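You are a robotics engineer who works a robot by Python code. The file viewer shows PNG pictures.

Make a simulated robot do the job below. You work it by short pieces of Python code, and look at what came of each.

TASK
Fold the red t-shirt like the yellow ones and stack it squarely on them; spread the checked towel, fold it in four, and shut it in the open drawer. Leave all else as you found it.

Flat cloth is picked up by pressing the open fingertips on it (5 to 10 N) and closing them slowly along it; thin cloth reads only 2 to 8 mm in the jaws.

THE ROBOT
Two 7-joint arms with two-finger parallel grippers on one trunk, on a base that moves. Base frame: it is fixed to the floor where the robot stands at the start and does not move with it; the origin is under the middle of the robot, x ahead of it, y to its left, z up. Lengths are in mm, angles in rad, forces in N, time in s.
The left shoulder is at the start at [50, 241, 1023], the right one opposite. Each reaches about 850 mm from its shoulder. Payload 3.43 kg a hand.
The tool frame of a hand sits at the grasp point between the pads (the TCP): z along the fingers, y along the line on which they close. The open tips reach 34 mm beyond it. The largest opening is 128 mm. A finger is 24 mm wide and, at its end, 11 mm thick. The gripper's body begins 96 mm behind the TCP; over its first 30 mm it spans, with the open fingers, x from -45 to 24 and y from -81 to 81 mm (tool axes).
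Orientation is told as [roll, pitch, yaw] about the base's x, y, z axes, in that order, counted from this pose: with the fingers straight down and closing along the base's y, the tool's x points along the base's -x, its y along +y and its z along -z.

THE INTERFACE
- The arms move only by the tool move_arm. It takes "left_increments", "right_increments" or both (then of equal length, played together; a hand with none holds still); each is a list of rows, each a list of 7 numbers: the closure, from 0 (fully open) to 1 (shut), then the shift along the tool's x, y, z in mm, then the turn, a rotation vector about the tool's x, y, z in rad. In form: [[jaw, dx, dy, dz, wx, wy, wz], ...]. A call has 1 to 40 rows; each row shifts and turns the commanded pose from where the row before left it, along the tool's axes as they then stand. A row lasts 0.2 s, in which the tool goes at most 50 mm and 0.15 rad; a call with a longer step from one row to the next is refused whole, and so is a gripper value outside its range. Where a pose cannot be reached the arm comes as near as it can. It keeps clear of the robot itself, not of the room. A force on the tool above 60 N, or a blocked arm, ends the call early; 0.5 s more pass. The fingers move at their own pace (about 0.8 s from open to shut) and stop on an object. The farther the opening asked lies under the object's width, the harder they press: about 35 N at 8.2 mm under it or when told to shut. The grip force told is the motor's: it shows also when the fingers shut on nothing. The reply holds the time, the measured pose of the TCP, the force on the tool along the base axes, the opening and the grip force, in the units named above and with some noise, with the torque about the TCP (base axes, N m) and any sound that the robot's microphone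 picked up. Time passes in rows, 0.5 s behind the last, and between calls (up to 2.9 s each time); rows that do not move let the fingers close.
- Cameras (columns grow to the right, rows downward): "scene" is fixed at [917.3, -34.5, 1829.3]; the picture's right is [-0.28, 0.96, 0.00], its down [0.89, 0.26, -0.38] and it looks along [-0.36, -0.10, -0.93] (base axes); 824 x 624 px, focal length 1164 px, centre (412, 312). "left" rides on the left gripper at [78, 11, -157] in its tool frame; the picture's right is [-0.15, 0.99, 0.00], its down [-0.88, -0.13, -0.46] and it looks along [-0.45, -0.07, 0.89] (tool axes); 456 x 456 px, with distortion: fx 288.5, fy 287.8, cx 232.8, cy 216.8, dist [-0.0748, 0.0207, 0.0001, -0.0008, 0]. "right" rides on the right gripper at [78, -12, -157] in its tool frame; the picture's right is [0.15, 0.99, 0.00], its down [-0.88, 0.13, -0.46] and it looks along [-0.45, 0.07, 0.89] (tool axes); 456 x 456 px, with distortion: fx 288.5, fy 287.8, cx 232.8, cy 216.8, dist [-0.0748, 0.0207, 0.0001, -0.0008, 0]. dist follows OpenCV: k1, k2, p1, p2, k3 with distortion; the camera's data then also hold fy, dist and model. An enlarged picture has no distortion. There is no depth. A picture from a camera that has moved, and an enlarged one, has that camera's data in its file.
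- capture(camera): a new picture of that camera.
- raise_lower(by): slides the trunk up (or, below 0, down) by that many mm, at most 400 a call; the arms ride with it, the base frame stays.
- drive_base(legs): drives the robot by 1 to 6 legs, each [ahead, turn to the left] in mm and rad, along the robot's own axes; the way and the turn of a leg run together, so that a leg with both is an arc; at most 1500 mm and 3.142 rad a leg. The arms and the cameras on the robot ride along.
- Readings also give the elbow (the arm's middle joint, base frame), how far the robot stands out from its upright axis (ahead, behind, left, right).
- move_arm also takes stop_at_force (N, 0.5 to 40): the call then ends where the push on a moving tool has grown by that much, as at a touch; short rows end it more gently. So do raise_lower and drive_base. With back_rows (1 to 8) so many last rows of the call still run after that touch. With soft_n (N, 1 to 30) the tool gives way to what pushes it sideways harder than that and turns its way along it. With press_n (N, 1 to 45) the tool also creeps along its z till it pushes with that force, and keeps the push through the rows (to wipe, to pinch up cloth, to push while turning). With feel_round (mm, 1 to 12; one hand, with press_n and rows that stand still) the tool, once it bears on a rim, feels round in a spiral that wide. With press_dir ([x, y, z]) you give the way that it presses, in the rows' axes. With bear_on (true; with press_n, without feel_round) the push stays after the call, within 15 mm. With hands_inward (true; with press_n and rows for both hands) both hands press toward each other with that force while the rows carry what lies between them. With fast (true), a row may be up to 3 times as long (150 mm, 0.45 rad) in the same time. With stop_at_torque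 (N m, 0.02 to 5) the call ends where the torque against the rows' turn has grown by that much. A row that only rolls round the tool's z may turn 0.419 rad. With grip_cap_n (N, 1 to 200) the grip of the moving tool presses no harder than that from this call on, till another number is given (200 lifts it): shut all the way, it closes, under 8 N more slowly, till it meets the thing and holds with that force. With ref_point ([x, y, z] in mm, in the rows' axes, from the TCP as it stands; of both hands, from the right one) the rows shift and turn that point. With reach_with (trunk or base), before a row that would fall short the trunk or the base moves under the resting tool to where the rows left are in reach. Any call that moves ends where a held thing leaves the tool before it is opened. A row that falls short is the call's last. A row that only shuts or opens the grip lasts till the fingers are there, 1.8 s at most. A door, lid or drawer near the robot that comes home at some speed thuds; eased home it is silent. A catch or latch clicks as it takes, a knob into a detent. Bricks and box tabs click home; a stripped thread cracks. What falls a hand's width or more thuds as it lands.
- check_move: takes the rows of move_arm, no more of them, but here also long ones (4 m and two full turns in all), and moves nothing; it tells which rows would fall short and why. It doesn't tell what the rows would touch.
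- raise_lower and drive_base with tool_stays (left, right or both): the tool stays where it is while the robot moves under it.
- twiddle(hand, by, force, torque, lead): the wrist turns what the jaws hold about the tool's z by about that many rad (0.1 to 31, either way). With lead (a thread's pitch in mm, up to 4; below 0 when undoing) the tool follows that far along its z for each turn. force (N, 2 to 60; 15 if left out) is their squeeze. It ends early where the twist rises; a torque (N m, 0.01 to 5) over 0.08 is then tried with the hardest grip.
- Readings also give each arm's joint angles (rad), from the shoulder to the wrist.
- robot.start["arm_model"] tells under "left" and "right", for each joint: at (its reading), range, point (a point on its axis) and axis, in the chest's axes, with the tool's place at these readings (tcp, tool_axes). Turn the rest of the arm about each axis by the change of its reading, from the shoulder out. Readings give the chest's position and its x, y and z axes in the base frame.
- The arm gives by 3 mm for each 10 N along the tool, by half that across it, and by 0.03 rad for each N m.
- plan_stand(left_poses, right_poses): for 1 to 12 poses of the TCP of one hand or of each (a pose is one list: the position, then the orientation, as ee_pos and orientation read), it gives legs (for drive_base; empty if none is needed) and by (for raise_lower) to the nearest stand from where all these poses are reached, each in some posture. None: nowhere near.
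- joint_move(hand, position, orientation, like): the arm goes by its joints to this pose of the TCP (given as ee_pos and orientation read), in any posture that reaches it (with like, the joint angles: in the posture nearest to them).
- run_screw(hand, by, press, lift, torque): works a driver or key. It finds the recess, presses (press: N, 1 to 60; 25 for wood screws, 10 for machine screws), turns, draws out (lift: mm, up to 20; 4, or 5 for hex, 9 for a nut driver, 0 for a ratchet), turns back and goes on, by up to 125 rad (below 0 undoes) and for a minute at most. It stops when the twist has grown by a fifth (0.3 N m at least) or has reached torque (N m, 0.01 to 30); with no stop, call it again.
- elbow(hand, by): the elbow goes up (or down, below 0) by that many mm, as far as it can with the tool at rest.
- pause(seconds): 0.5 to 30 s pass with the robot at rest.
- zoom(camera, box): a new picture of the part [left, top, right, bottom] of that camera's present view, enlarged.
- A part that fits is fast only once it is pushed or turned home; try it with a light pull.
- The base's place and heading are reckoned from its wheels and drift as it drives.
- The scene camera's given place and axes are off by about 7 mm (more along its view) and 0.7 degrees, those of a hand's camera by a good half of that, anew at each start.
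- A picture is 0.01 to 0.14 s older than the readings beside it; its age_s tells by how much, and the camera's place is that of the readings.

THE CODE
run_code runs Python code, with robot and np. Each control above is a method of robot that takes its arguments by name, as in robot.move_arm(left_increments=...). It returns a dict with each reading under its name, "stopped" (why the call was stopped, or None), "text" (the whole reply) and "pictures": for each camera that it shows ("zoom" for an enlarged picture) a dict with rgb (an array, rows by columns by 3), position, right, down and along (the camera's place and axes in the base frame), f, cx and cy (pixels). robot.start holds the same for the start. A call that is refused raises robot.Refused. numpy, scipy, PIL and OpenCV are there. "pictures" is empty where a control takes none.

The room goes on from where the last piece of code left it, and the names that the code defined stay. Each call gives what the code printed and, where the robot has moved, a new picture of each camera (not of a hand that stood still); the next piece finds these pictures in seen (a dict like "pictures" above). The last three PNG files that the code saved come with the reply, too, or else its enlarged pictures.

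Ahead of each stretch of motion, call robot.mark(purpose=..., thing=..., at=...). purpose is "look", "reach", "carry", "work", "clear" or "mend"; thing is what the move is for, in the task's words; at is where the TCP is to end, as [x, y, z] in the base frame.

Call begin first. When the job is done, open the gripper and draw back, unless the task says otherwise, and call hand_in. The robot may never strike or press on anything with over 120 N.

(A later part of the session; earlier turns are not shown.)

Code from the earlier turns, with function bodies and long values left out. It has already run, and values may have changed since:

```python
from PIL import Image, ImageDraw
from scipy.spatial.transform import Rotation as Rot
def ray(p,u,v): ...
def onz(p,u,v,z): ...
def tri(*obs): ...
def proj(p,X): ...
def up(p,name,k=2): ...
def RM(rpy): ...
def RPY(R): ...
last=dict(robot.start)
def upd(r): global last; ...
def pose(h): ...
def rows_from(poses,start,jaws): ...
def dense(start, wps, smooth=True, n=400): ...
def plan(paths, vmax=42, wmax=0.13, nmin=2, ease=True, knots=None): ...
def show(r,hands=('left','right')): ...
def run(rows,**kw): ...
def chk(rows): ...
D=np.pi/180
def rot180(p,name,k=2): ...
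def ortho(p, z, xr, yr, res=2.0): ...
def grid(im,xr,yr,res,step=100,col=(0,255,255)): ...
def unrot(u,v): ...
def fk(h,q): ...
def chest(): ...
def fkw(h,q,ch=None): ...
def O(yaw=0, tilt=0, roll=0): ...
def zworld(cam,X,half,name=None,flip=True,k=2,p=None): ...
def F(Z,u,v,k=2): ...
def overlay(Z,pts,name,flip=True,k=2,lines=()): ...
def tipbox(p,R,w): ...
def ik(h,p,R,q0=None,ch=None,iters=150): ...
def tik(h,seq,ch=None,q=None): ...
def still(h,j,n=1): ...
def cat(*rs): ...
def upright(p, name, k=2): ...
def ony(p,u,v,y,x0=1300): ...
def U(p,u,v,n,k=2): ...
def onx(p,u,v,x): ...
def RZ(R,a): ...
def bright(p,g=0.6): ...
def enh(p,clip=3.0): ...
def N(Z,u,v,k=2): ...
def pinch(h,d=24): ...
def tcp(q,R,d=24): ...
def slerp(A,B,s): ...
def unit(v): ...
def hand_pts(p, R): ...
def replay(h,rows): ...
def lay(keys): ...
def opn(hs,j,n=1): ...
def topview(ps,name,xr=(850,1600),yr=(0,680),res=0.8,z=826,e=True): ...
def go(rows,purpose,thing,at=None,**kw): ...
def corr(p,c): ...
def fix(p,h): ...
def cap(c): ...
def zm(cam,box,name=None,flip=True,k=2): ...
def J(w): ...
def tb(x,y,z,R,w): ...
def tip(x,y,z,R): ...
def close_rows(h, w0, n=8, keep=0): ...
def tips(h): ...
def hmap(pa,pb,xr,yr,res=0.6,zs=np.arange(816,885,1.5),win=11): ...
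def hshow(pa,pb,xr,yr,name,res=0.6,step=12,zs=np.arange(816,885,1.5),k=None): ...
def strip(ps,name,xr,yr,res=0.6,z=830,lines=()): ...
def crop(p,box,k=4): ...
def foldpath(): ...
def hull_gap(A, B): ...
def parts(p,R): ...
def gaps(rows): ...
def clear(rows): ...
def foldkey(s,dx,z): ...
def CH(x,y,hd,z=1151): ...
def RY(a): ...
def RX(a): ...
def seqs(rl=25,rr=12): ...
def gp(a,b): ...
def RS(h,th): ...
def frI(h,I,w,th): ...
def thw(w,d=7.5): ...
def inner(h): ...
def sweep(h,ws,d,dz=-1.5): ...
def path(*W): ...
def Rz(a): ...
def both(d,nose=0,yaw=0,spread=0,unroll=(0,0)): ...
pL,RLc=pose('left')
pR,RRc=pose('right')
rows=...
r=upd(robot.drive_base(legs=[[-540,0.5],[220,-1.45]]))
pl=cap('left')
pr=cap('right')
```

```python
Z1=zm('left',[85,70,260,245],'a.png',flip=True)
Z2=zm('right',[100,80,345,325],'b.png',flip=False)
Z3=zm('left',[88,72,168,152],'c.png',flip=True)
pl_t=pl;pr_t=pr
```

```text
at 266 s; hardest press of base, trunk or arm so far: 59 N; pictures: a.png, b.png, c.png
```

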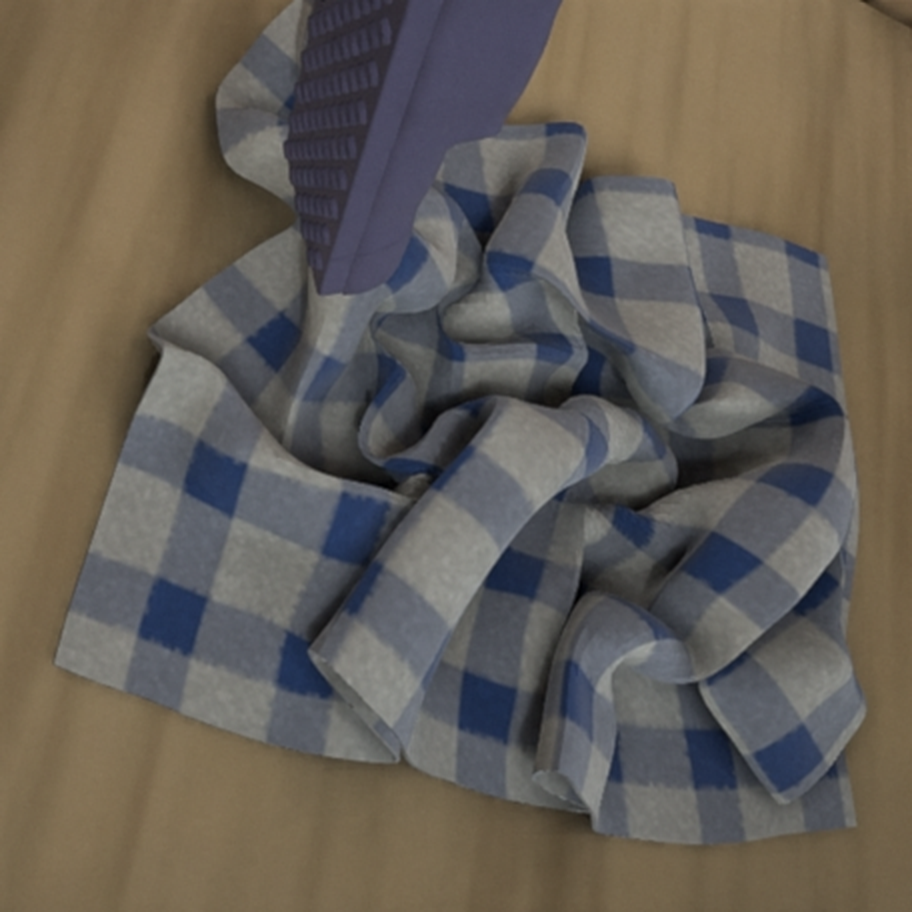

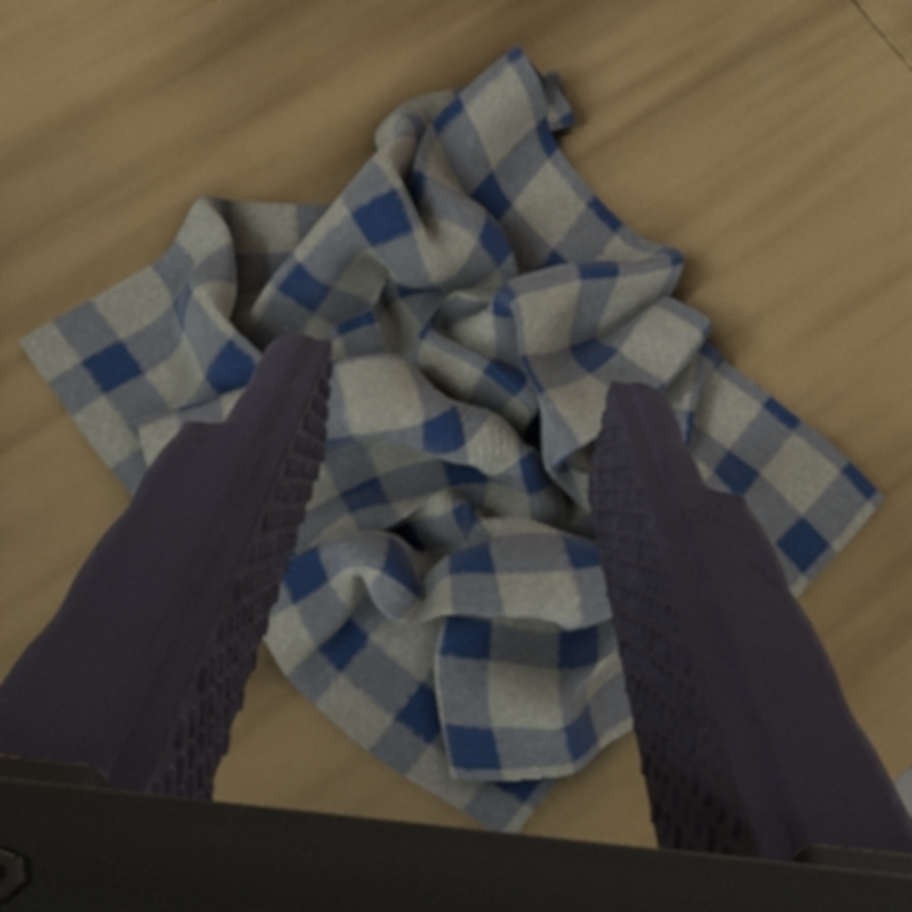

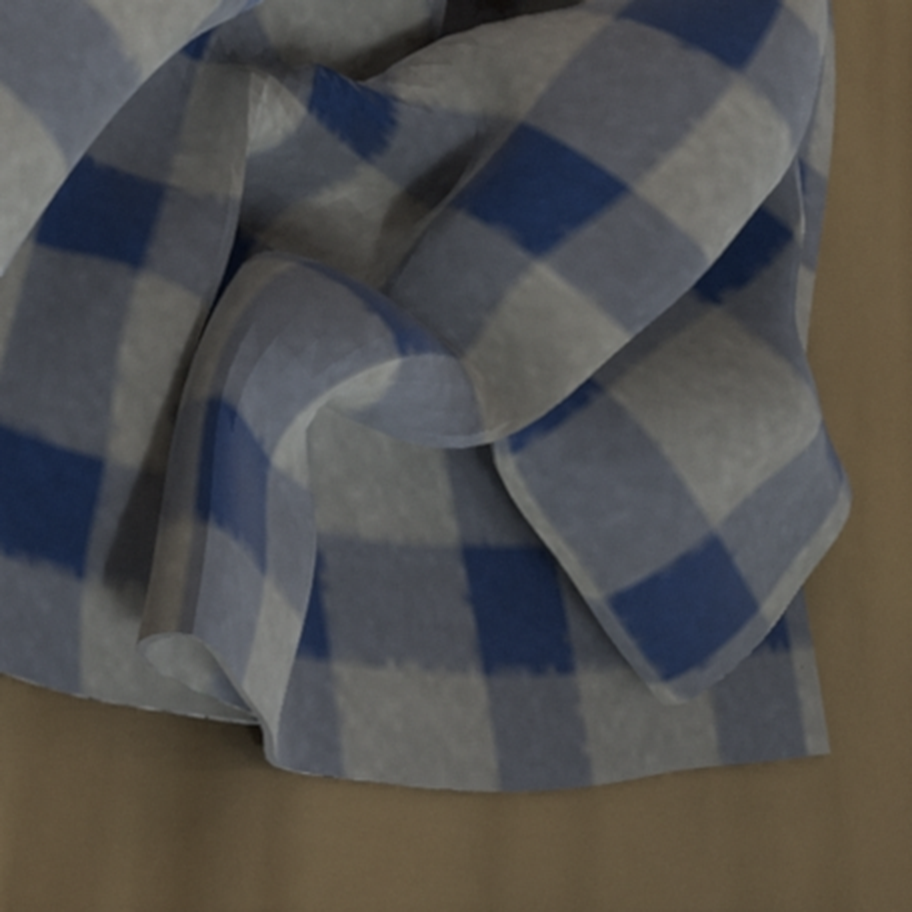

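```python
print('A',tri(F(Z1,55,662),N(Z2,21,343)))
print('B',tri(F(Z3,829,753),N(Z2,512,832)),onz(*F(Z3,829,753),821))
print('C',tri(F(Z1,828,257),N(Z2,884,497)))
print('pleat tip',tri(F(Z3,676,702),N(Z2,452,779)))
print('pleat left',tri(F(Z3,495,452),N(Z2,440,620)))
print('pleat right',tri(F(Z3,849,503),N(Z2,572,774)))
Z4=zm('right',[190,225,280,315],'a.png',flip=False)
strip([pl],'b.png',(1680,1850),(220,360),res=0.2,z=821)
H,Q=hshow(pr,pl,(1520,1830),(215,490),'c.png')
```

```text
A (array([1548.2,  240.6,  824.7]), [0.1, 0.1])
B (array([1791.4,  274. ,  824. ]), [1.3, 1.3]) [1794.7  273.7  821. ]
C (array([1783.6,  460.1,  824.5]), [0.1, 0.1])
pleat tip (array([1764.1,  270.4,  826.8]), [0.7, 0.7])
pleat left (array([1721.4,  293.3,  840.9]), [4.7, 4.7])
pleat right (array([1787.6,  302.9,  832.8]), [0.5, 0.5])
at 266 s; hardest press of base, trunk or arm so far: 59 N; pictures: a.png, b.png, c.png
```

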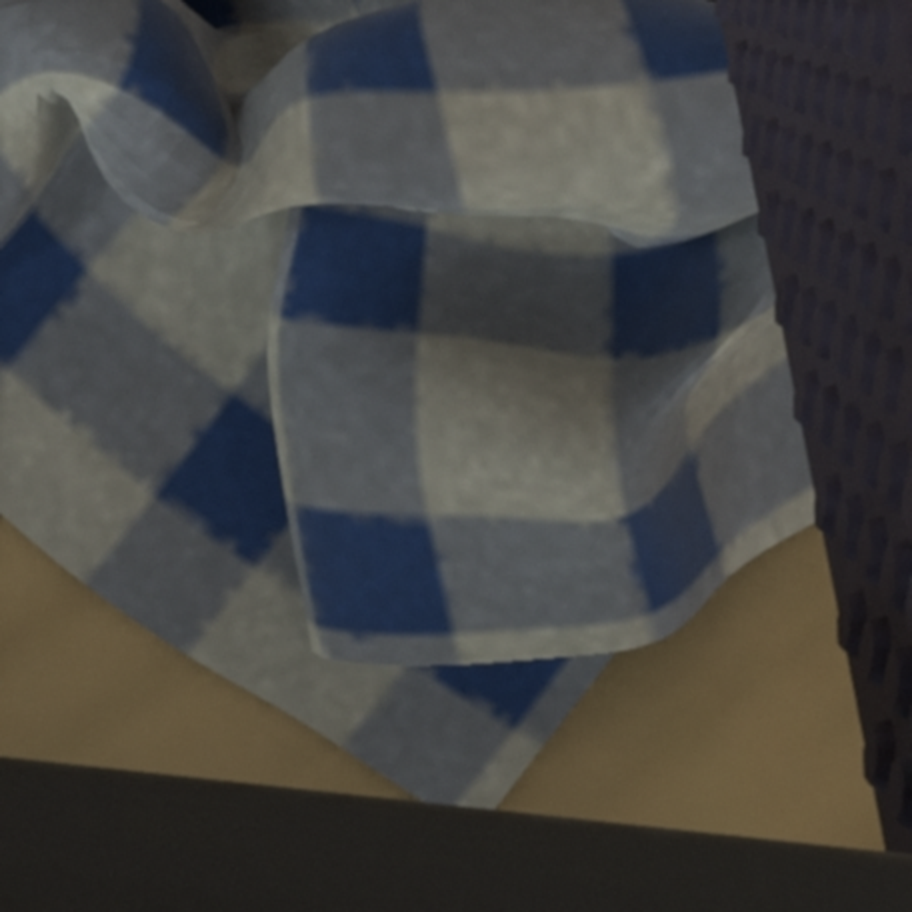

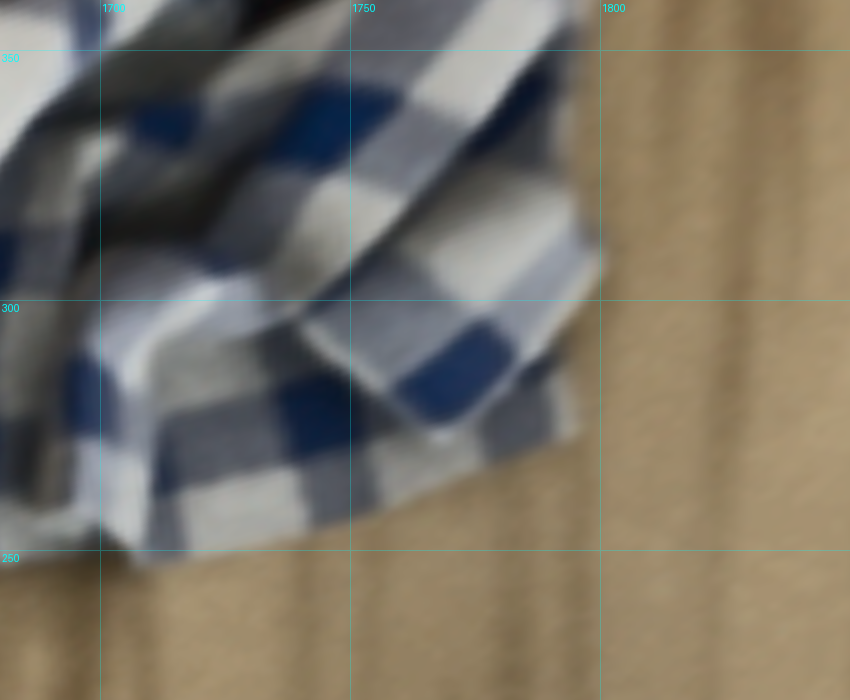

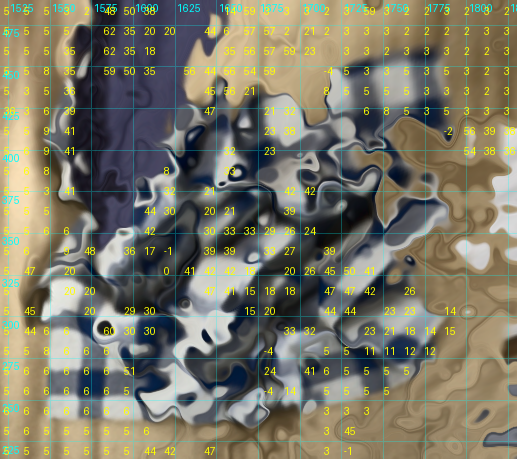

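```python
RL=O(92,-10);RR=O(-71,-6)
e=np.array([np.cos(17*D),np.sin(17*D),0]);n=np.array([-e[1],e[0],0])
TL=np.array([1567,248,824.]);TR=np.array([1791.5,274,824])-14*e-19*n
rows=plan({'left':[(tip(*TL,RL)-45*RL[:,2],RL,J(40))],'right':[(tip(*TR,RR)-45*RR[:,2],RR,J(40))]})
r=go(rows,'reach','checked towel')
pl=cap('left');pr=cap('right')
Z1=zworld('left',[1570,255,824],60,p=pl);overlay(enh(Z1),[],'a.png',flip=False,lines=tb(*TL,RL,40))
Z2=zworld('right',[1775,272,824],60,p=pr);overlay(enh(Z2),[],'b.png',flip=False,lines=tb(*TR,RR,40))
```

```text
left top under shelf 1182, lowest body 989, farthest 347
right top under shelf 1216, lowest body 993, farthest 372
hand gap 62 in row 11
11 rows: every row is in reach
t 268.7 stopped: None
  left [1553.5, 248.3, 901.3] [0.002, 0.176, -3.14] F [0.4, -2.1, -1.4] w 39.8 g 0.0 elb [1231.0, 147.0, 1163.0]
  right [1791.4, 254.7, 902.7] [0.004, 0.108, 0.297] F [-0.3, 0.5, 0.6] w 40.6 g 0.0 elb [2022.0, 59.0, 1220.0]
   left joints allow a turn about the tool's z of: [2.618, -3.316] | right joints allow a turn about the tool's z of: [4.189, -1.92] | hardest press of base, trunk or arm so far: 59 N | stops so far: 3, the hardest at 71 N
at 269 s; hardest press of base, trunk or arm so far: 59 N; pictures: scene, right, left, a.png, b.png
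```

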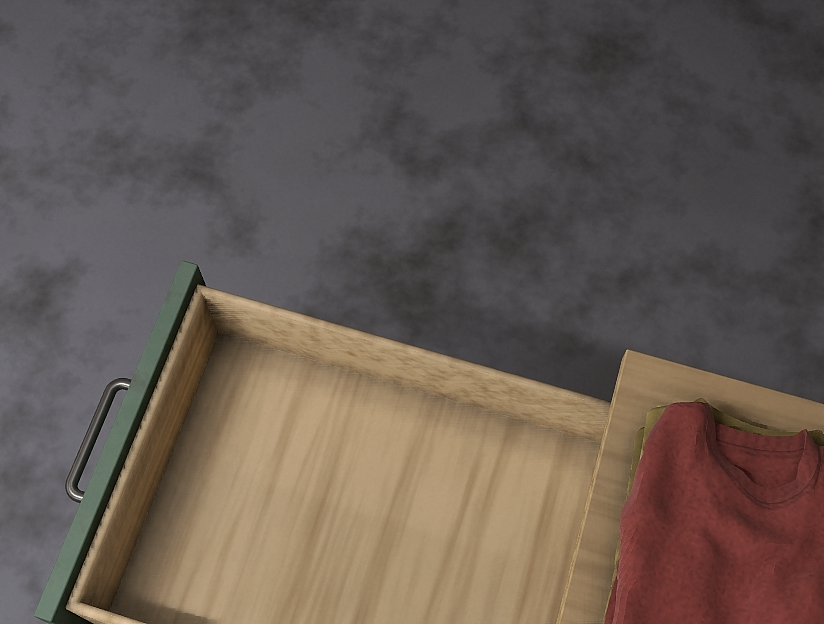

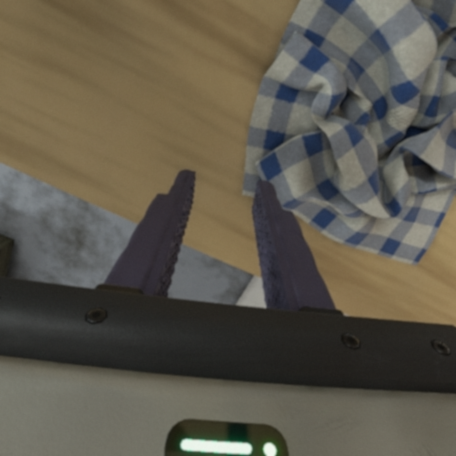

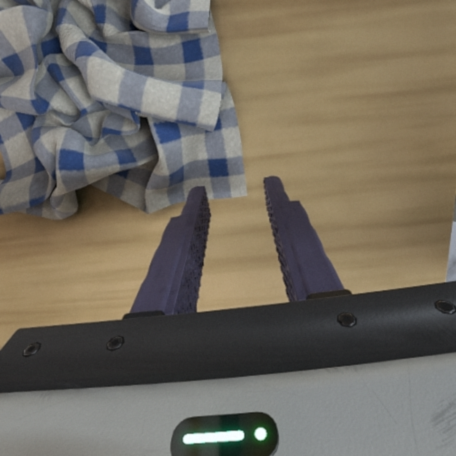

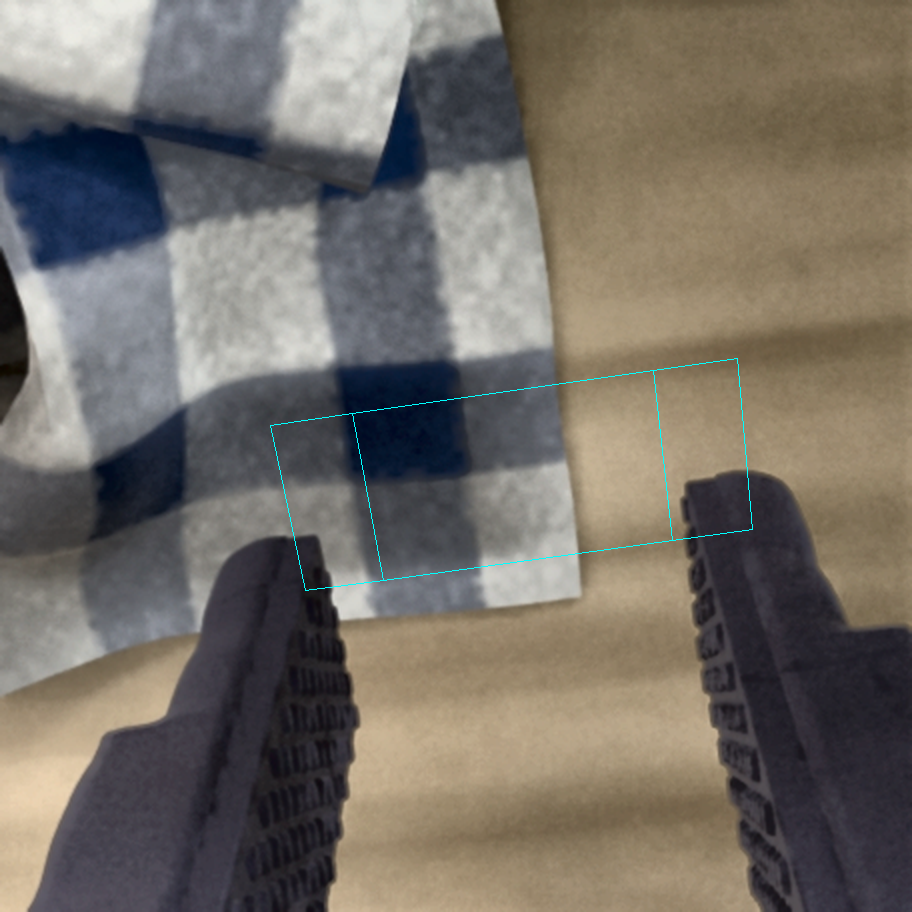

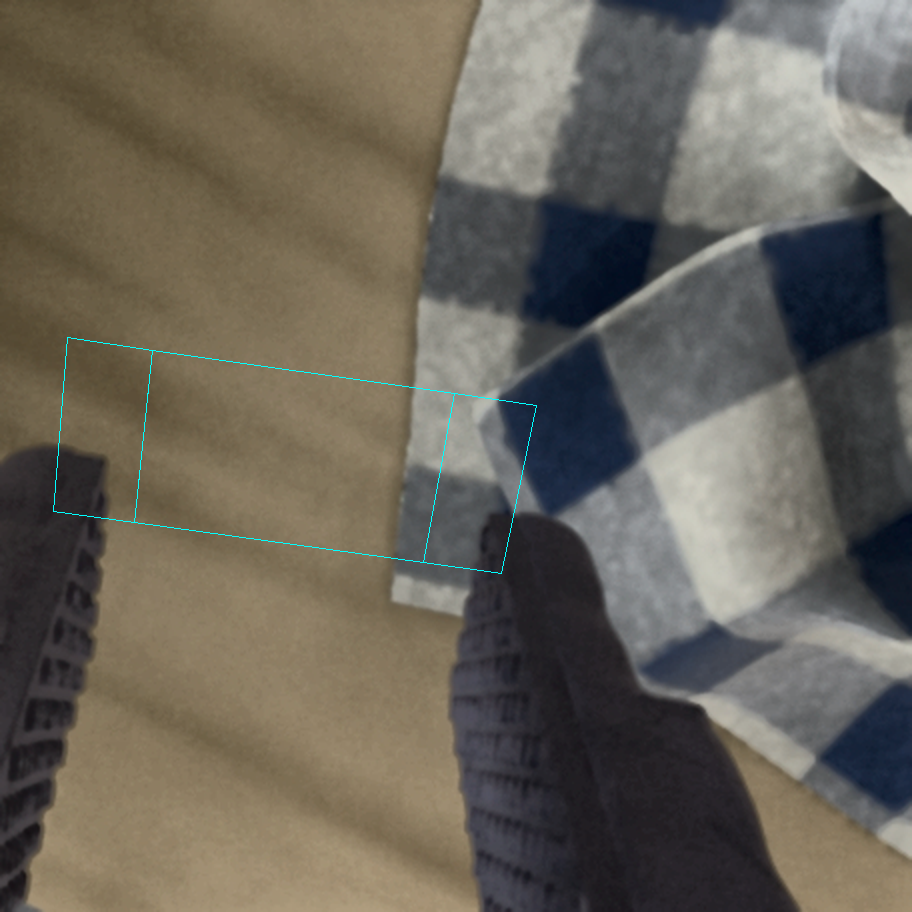

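```python
TL=np.array([1565,248.5,826.]);TR=TR+5*e-4*n;TR[2]=826
RR=Rot.from_rotvec(-1.0*D*e).as_matrix()@O(-71,-5);print(RR[:,1])
rows=plan({'left':[(tip(*TL,RL),RL,J(40))],'right':[(tip(*TR,RR),RR,J(40))]},vmax=18)
r=go(rows,'reach','checked towel')
d=pose('right')[1].T@(-38*n+4*e)
rows={**close_rows('left',40,8,-1),'right':[[J(40),0,0,0,0,0,0]]*4+[[J(40),d[0]/7,d[1]/7,d[2]/7,0,0,0]]*7+[[J(40),0,0,0,0,0,0]]}
r=go(rows,'work','checked towel',press_n=6,grip_cap_n=35)
print(tips('left'),tips('right'))
pl=cap('left');pr=cap('right')
Z1=zworld('left',[1570,262,824],60,'a.png',flip=False,p=pl)
Z2=zworld('right',[1785,250,824],70,'b.png',flip=False,p=pr)
```

```text
[-0.3  1.  -0. ]
left top under shelf 1054, lowest body 946, farthest 343
right top under shelf 1177, lowest body 950, farthest 372
hand gap 54 in row 3
3 rows: every row is in reach
t 269.8 stopped: None
  left [1558.6, 248.9, 859.9] [0.0, 0.176, -3.142] F [0.6, -1.0, -0.3] w 39.8 g 0.0 elb [1238.0, 150.0, 1142.0]
  right [1792.9, 250.2, 859.7] [-0.017, 0.091, 0.295] F [0.1, 1.8, 0.1] w 40.6 g 0.2 elb [2017.0, 68.0, 1202.0]
   left joints allow a turn about the tool's z of: [2.618, -3.316] | right joints allow a turn about the tool's z of: [4.189, -1.92] | hardest press of base, trunk or arm so far: 59 N | stops so far: 3, the hardest at 71 N
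left top under shelf 1145, lowest body 947, farthest 360
right top under shelf 1148, lowest body 950, farthest 370
hand gap 56 in row 1
12 rows: every row is in reach
t 272.6 stopped: None
  left [1561.0, 264.3, 856.9] [-0.002, 0.171, -3.14] F [-0.4, -2.8, 5.4] w 1.8 g 34.7 elb [1247.0, 153.1, 1139.0]
  right [1806.4, 216.2, 856.6] [-0.009, 0.087, 0.295] F [0.8, 1.4, 6.9] w 40.6 g 0.1 elb [2041.0, 47.0, 1202.0]
   left joints allow a turn about the tool's z of: [2.618, -3.316] | right joints allow a turn about the tool's z of: [4.014, -1.92] | hardest press of base, trunk or arm so far: 59 N | stops so far: 3, the hardest at 71 N
[1566.8  264.4  823.4] [1803.7  215.   822.7]
at 273 s; hardest press of base, trunk or arm so far: 59 N; pictures: scene, right, left, a.png, b.png
```

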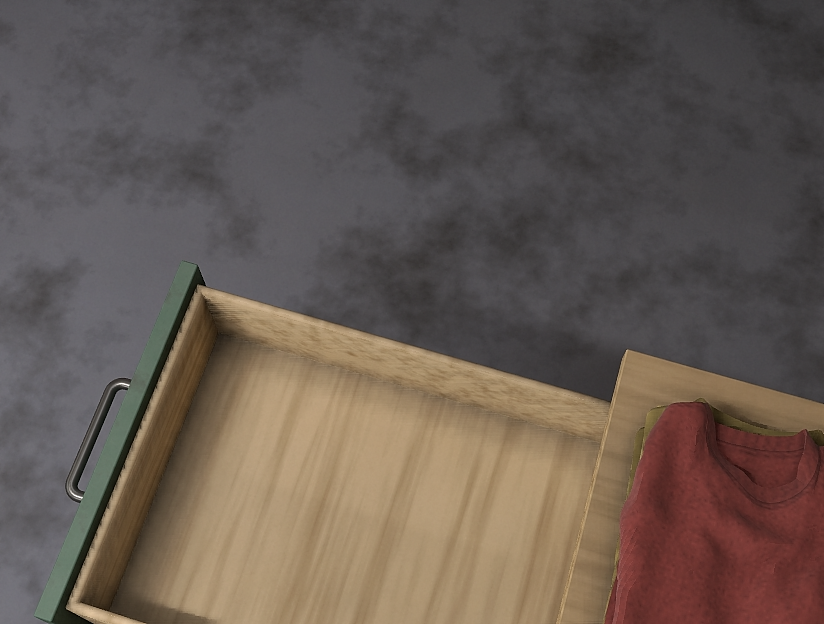

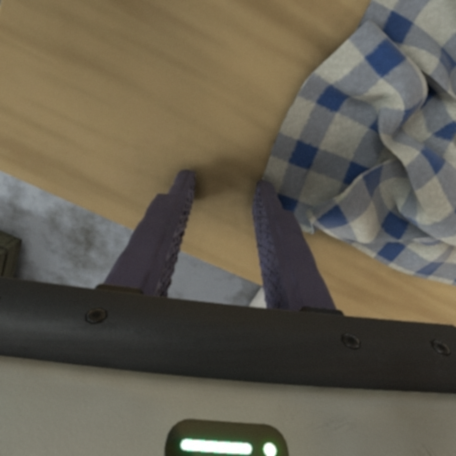

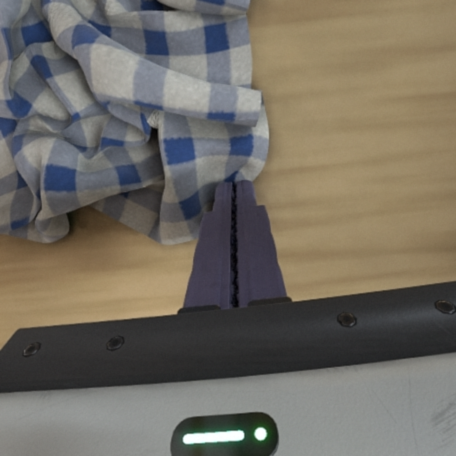

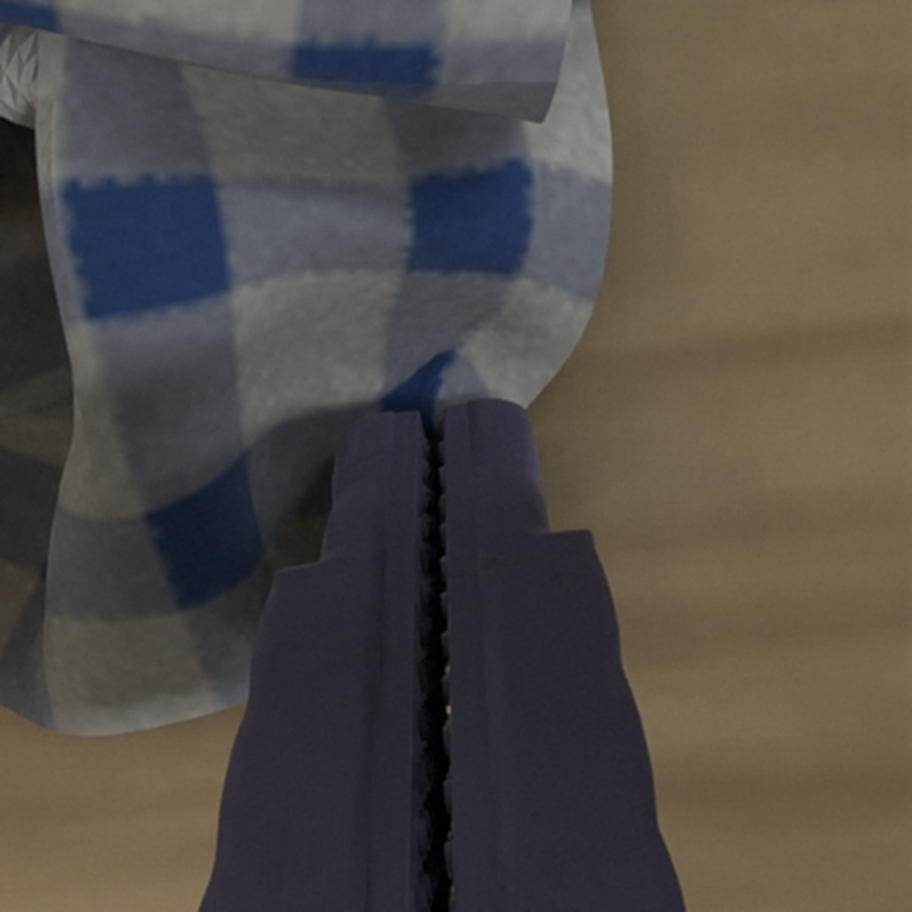

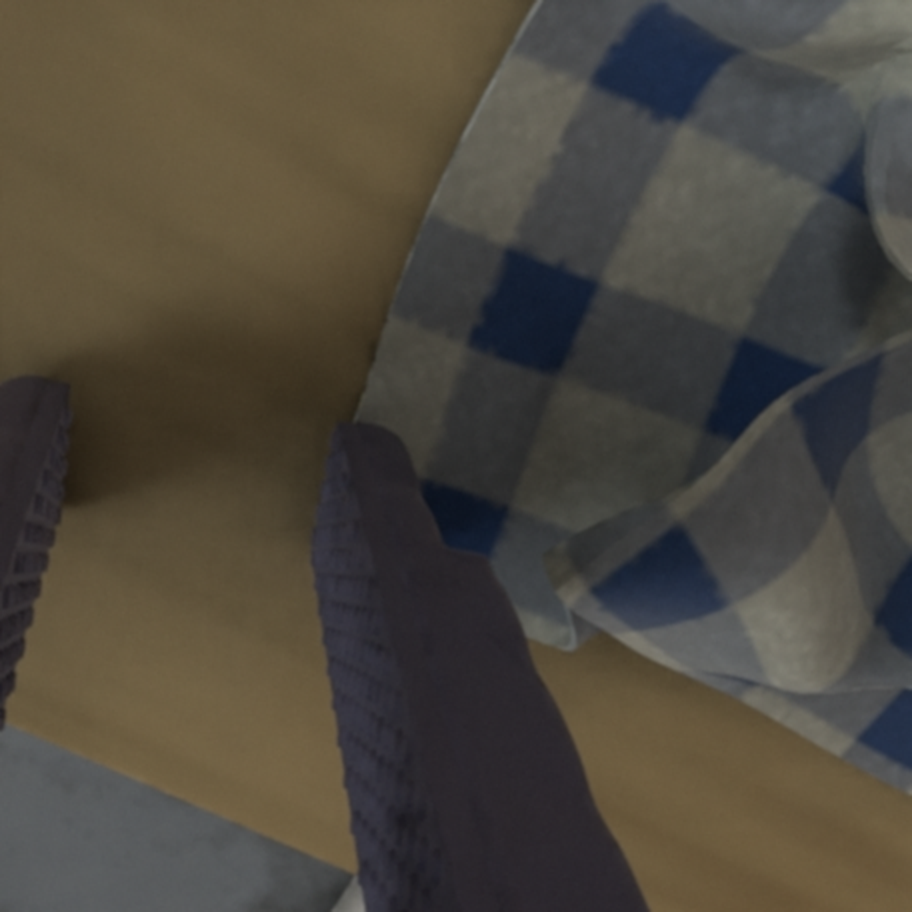

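```python
t0=tips('right');RR0=pose('right')[1];RR=O(-78,-8)
TR=t0+24*n-8*e;TR[2]=825
rows=plan({'right':[(tip(*(t0+[0,0,9]+3*n),RR0),RR0,J(40)),(tip(*(TR+[0,0,8]-2*n),RR),RR,J(38)),(tip(*TR,RR),RR,J(38))]},vmax=10)
r=go(rows,'reach','checked towel')
Z2=zworld('right',[1785,250,824],70,'a.png',flip=False)
r=go(close_rows('right',38,8,-1),'reach','checked towel',press_n=6,grip_cap_n=35)
print(tips('left'),tips('right'))
Z2=zworld('right',[1785,250,824],70,'b.png',flip=False)
```

```text
right top under shelf 1092, lowest body 947, farthest 351
4 rows: every row is in reach
t 273.9 stopped: None
  right [1793.7, 235.4, 857.1] [-0.007, 0.14, 0.176] F [1.4, -0.2, 4.4] w 37.4 g 0.1 elb [2034.0, 54.0, 1195.9]
   right joints allow a turn about the tool's z of: [4.014, -2.094] | hardest press of base, trunk or arm so far: 59 N | stops so far: 3, the hardest at 71 N
right top under shelf 1091, lowest body 945, farthest 351
12 rows: every row is in reach
t 276.5 stopped: None
  right [1795.6, 220.9, 856.9] [-0.004, 0.134, 0.176] F [-0.6, 3.2, 6.0] w 0.0 g 27.5 elb [2042.0, 47.0, 1198.0]
   right joints allow a turn about the tool's z of: [4.014, -2.094] | hardest press of base, trunk or arm so far: 59 N | stops so far: 3, the hardest at 71 N
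[1566.5  264.8  823.4] [1791.2  220.   823.2]
at 277 s; hardest press of base, trunk or arm so far: 59 N; pictures: scene, right, a.png, b.png
```

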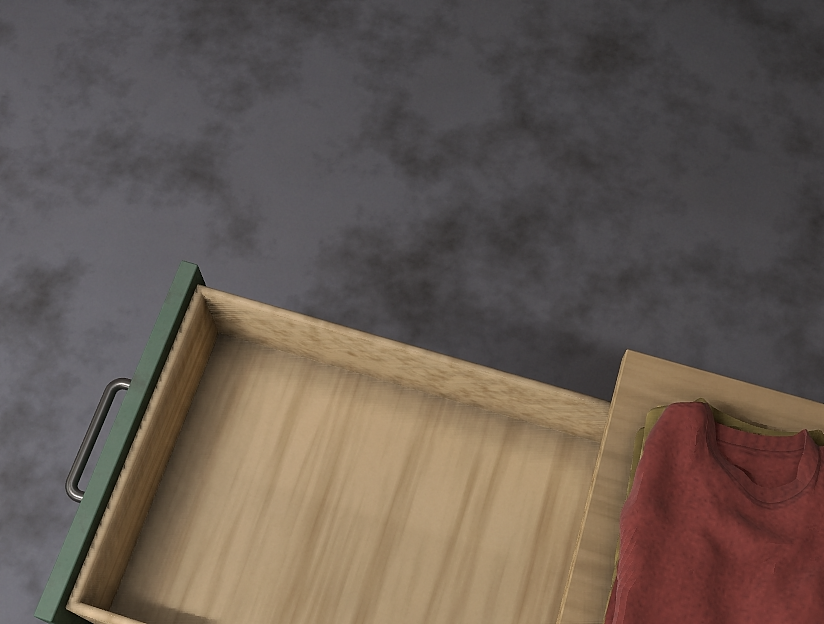

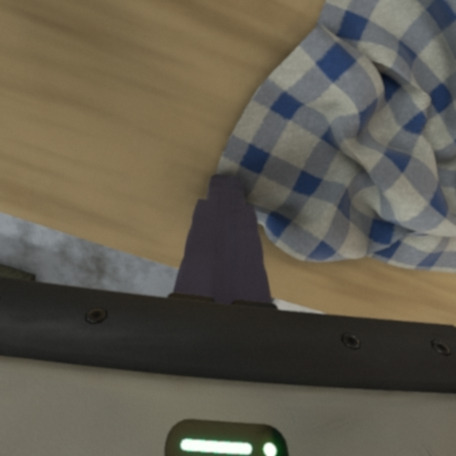

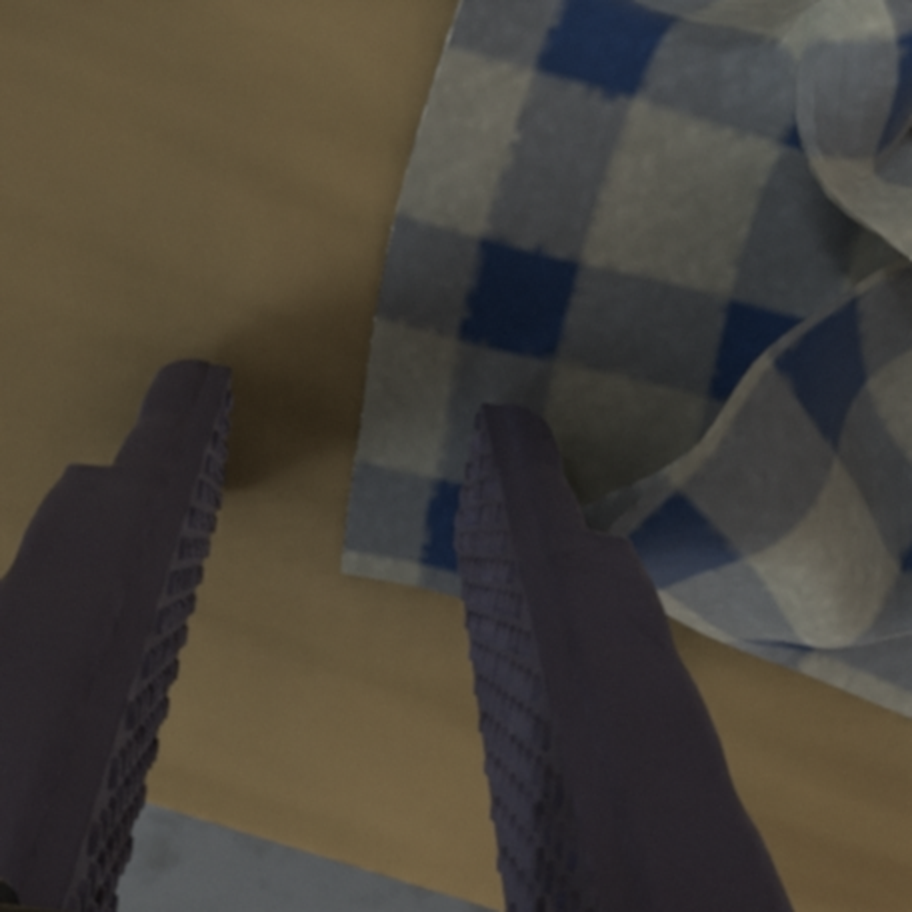

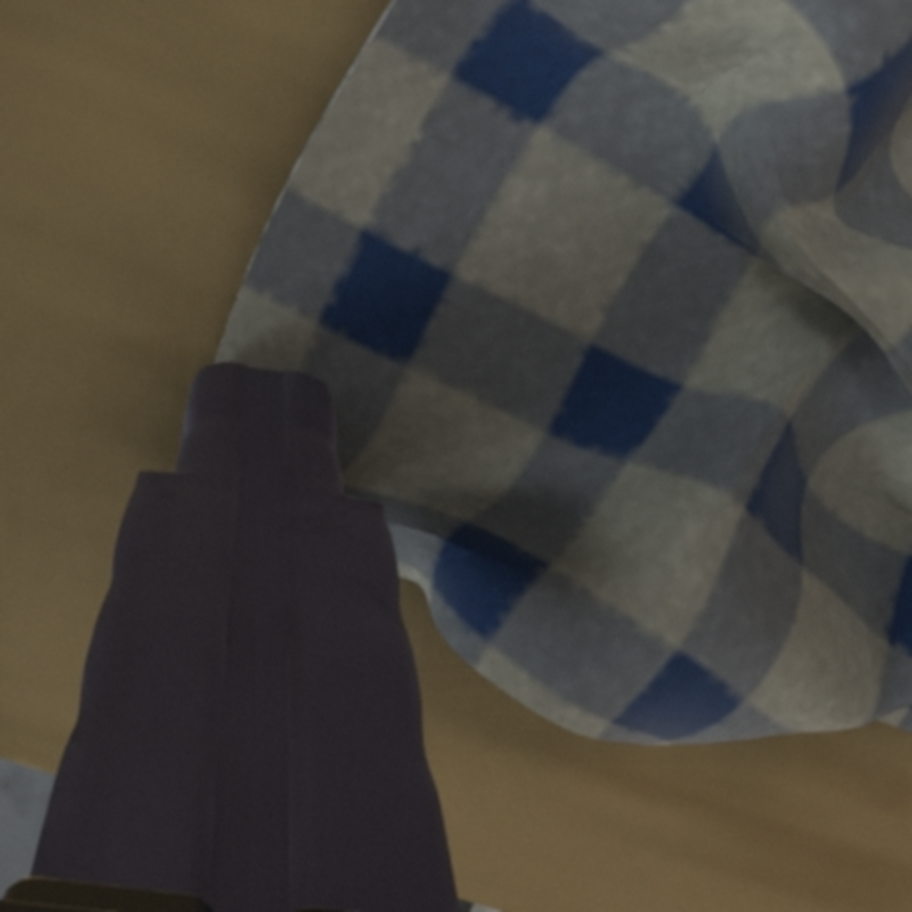

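```python
t0=tips('right');RR0=pose('right')[1];RR=RX(2.5)@O(-90,-8);print(RR[:,1])
TR=np.array([1789,219,825.])
rows=plan({'right':[(tip(*(t0+[0,0,8]),RR0),RR0,1.),(tip(*(TR+[0,0,13]),RR),RR,J(42))]},vmax=6,wmax=0.06,nmin=4)
r=go(rows,'mend','checked towel')
pr=cap('right');Z2=zworld('right',[1785,225,824],60,p=pr);overlay(enh(Z2),[],'b.png',flip=False,lines=tb(*TR,RR,42))
```

```text
[0. 1. 0.]
right top under shelf 1027, lowest body 949, farthest 336
6 rows: every row is in reach
t 278.0 stopped: None
  right [1795.5, 215.4, 868.3] [0.038, 0.143, -0.026] F [1.3, 1.1, -2.2] w 41.6 g 0.1 elb [2053.0, 34.0, 1204.0]
   right joints allow a turn about the tool's z of: [3.665, -2.443] | hardest press of base, trunk or arm so far: 59 N | stops so far: 3, the hardest at 71 N
at 278 s; hardest press of base, trunk or arm so far: 59 N; pictures: scene, right, b.png
```

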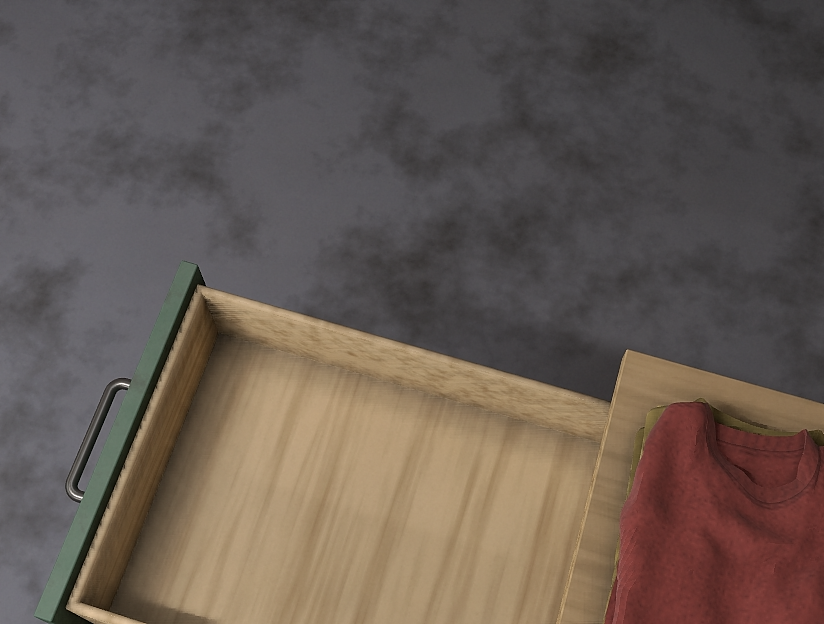

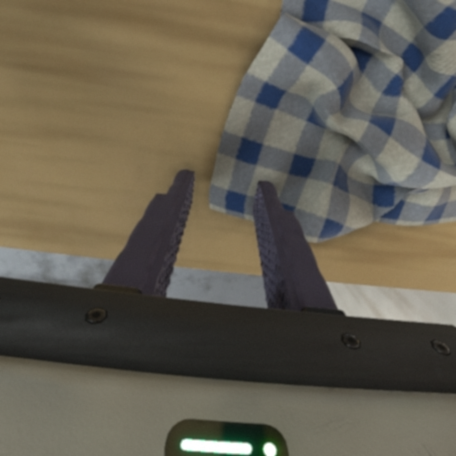

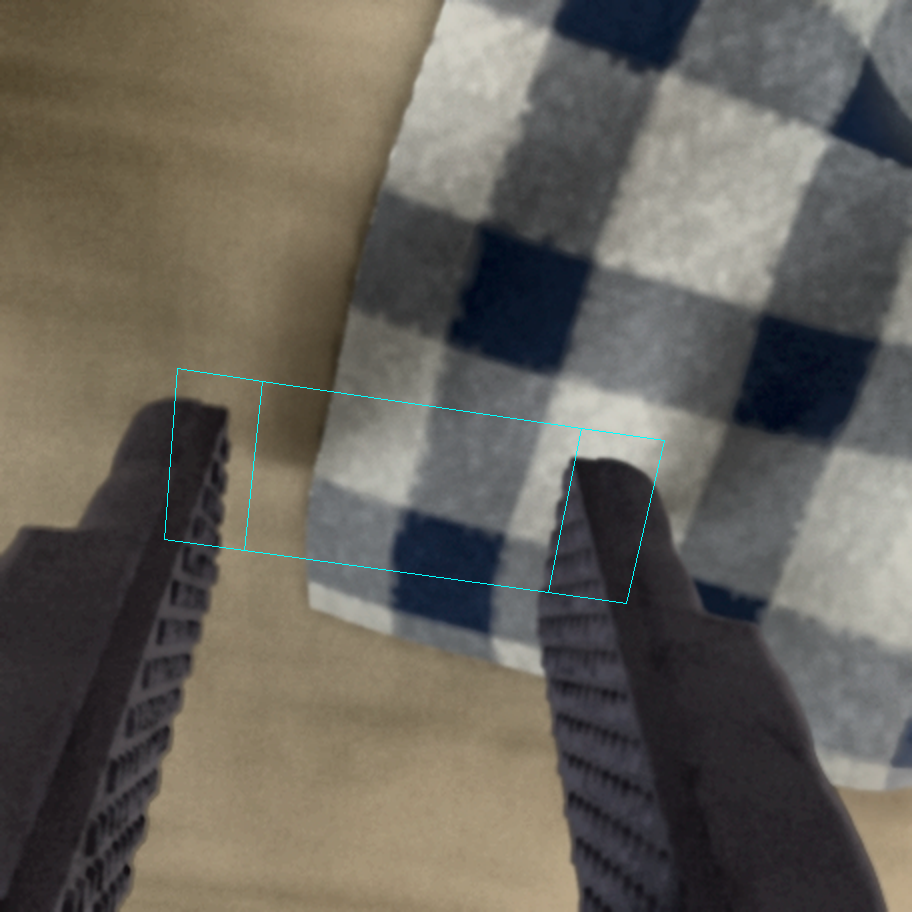

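```python
TR=np.array([1793,215,823.5])
r=go(plan({'right':[(tip(*TR,RR),RR,J(42))]},vmax=10),'mend','checked towel')
r=go(close_rows('right',42,8,+1),'mend','checked towel',press_n=7,grip_cap_n=30)
print(tips('left'),tips('right'))
Z2=zworld('right',[1785,235,824],70,'b.png',flip=False)
```

```text
right top under shelf 0, lowest body 942, farthest 313
2 rows: every row is in reach
t 278.6 stopped: None
  right [1796.8, 213.9, 857.2] [0.038, 0.143, -0.035] F [0.6, 1.7, -1.5] w 41.6 g 0.0 elb [2053.0, 34.0, 1199.0]
   right joints allow a turn about the tool's z of: [3.665, -2.443] | hardest press of base, trunk or arm so far: 59 N | stops so far: 3, the hardest at 71 N
right top under shelf 1028, lowest body 943, farthest 330
12 rows: every row is in reach
t 281.2 stopped: None
  right [1796.2, 230.9, 856.6] [0.047, 0.141, -0.028] F [1.1, -1.6, 6.7] w 2.3 g 34.5 elb [2047.0, 42.0, 1197.0]
   right joints allow a turn about the tool's z of: [3.665, -2.269] | hardest press of base, trunk or arm so far: 59 N | stops so far: 3, the hardest at 71 N
[1566.5  264.7  823.4] [1791.5  232.6  823. ]
at 281 s; hardest press of base, trunk or arm so far: 59 N; pictures: scene, right, b.png
```

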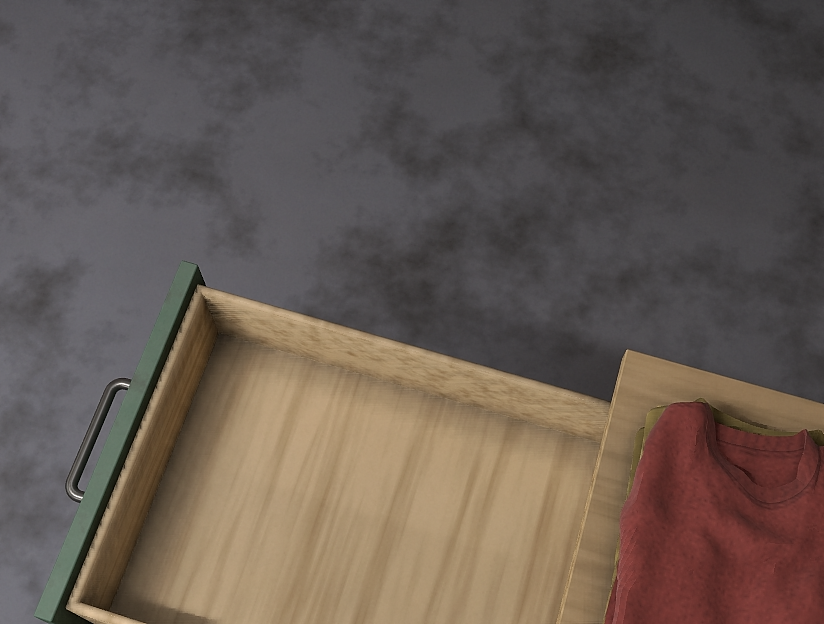

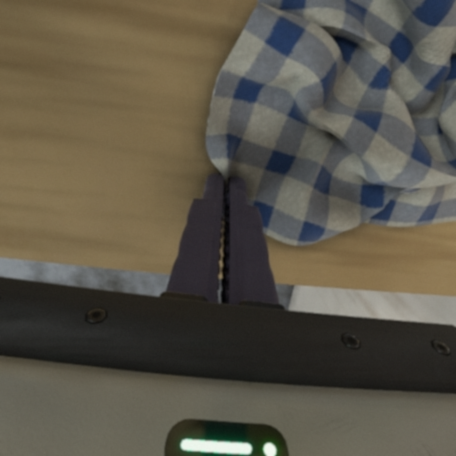

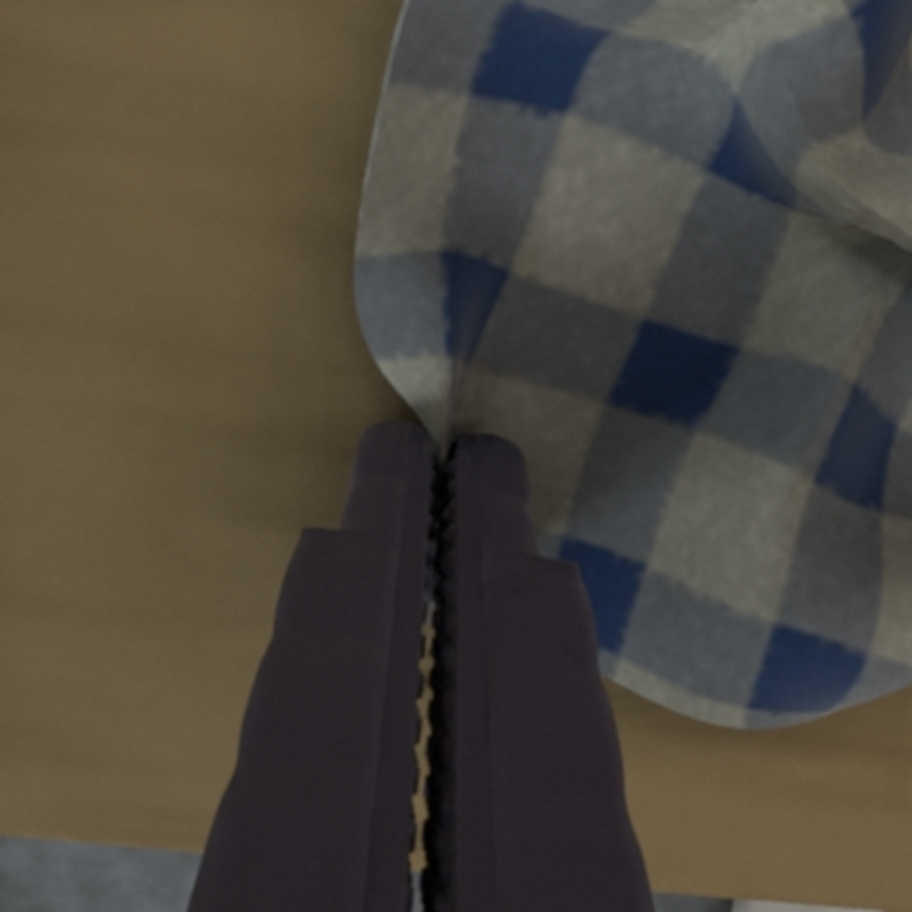

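```python
tL=tips('left');tR=tips('right');RL0=pose('left')[1];RR0=pose('right')[1]
RL=O(89,-25);RR=O(-91,-25)
rows=plan({'left':[(tip(*(tL+[-6,-3,30]),RL0),RL0,1),(tip(1460,205,1020,RL),RL,1)],'right':[(tip(*(tR+[0,-2,30]),RR0),RR0,1),(tip(1750,190,1020,RR),RR,1)]},vmax=30)
r=go(rows,'work','checked towel')
pl=cap('left');pr=cap('right')
Image.fromarray(np.hstack([enh(pl)['rgb'],enh(pr)['rgb']])).resize((1824,912),Image.LANCZOS).save('a.png')
```

```text
left top under shelf 1151, lowest body 952, farthest 358
right top under shelf 1036, lowest body 950, farthest 329
hand gap 72 in row 1
10 rows: every row is in reach
t 283.7 stopped: None
  left [1446.1, 207.0, 1048.3] [0.003, 0.428, 3.088] F [0.2, -1.6, -1.6] w 1.8 g 34.6 elb [1105.0, 54.0, 1186.0]
  right [1765.1, 190.4, 1047.7] [0.0, 0.433, -0.054] F [1.4, 0.7, -1.6] w 2.3 g 35.0 elb [2083.0, -19.0, 1234.0]
   left joints allow a turn about the tool's z of: [2.443, -3.665] | right joints allow a turn about the tool's z of: [4.014, -2.443] | hardest press of base, trunk or arm so far: 59 N | stops so far: 3, the hardest at 71 N
at 284 s; hardest press of base, trunk or arm so far: 59 N; pictures: scene, right, left, a.png
```

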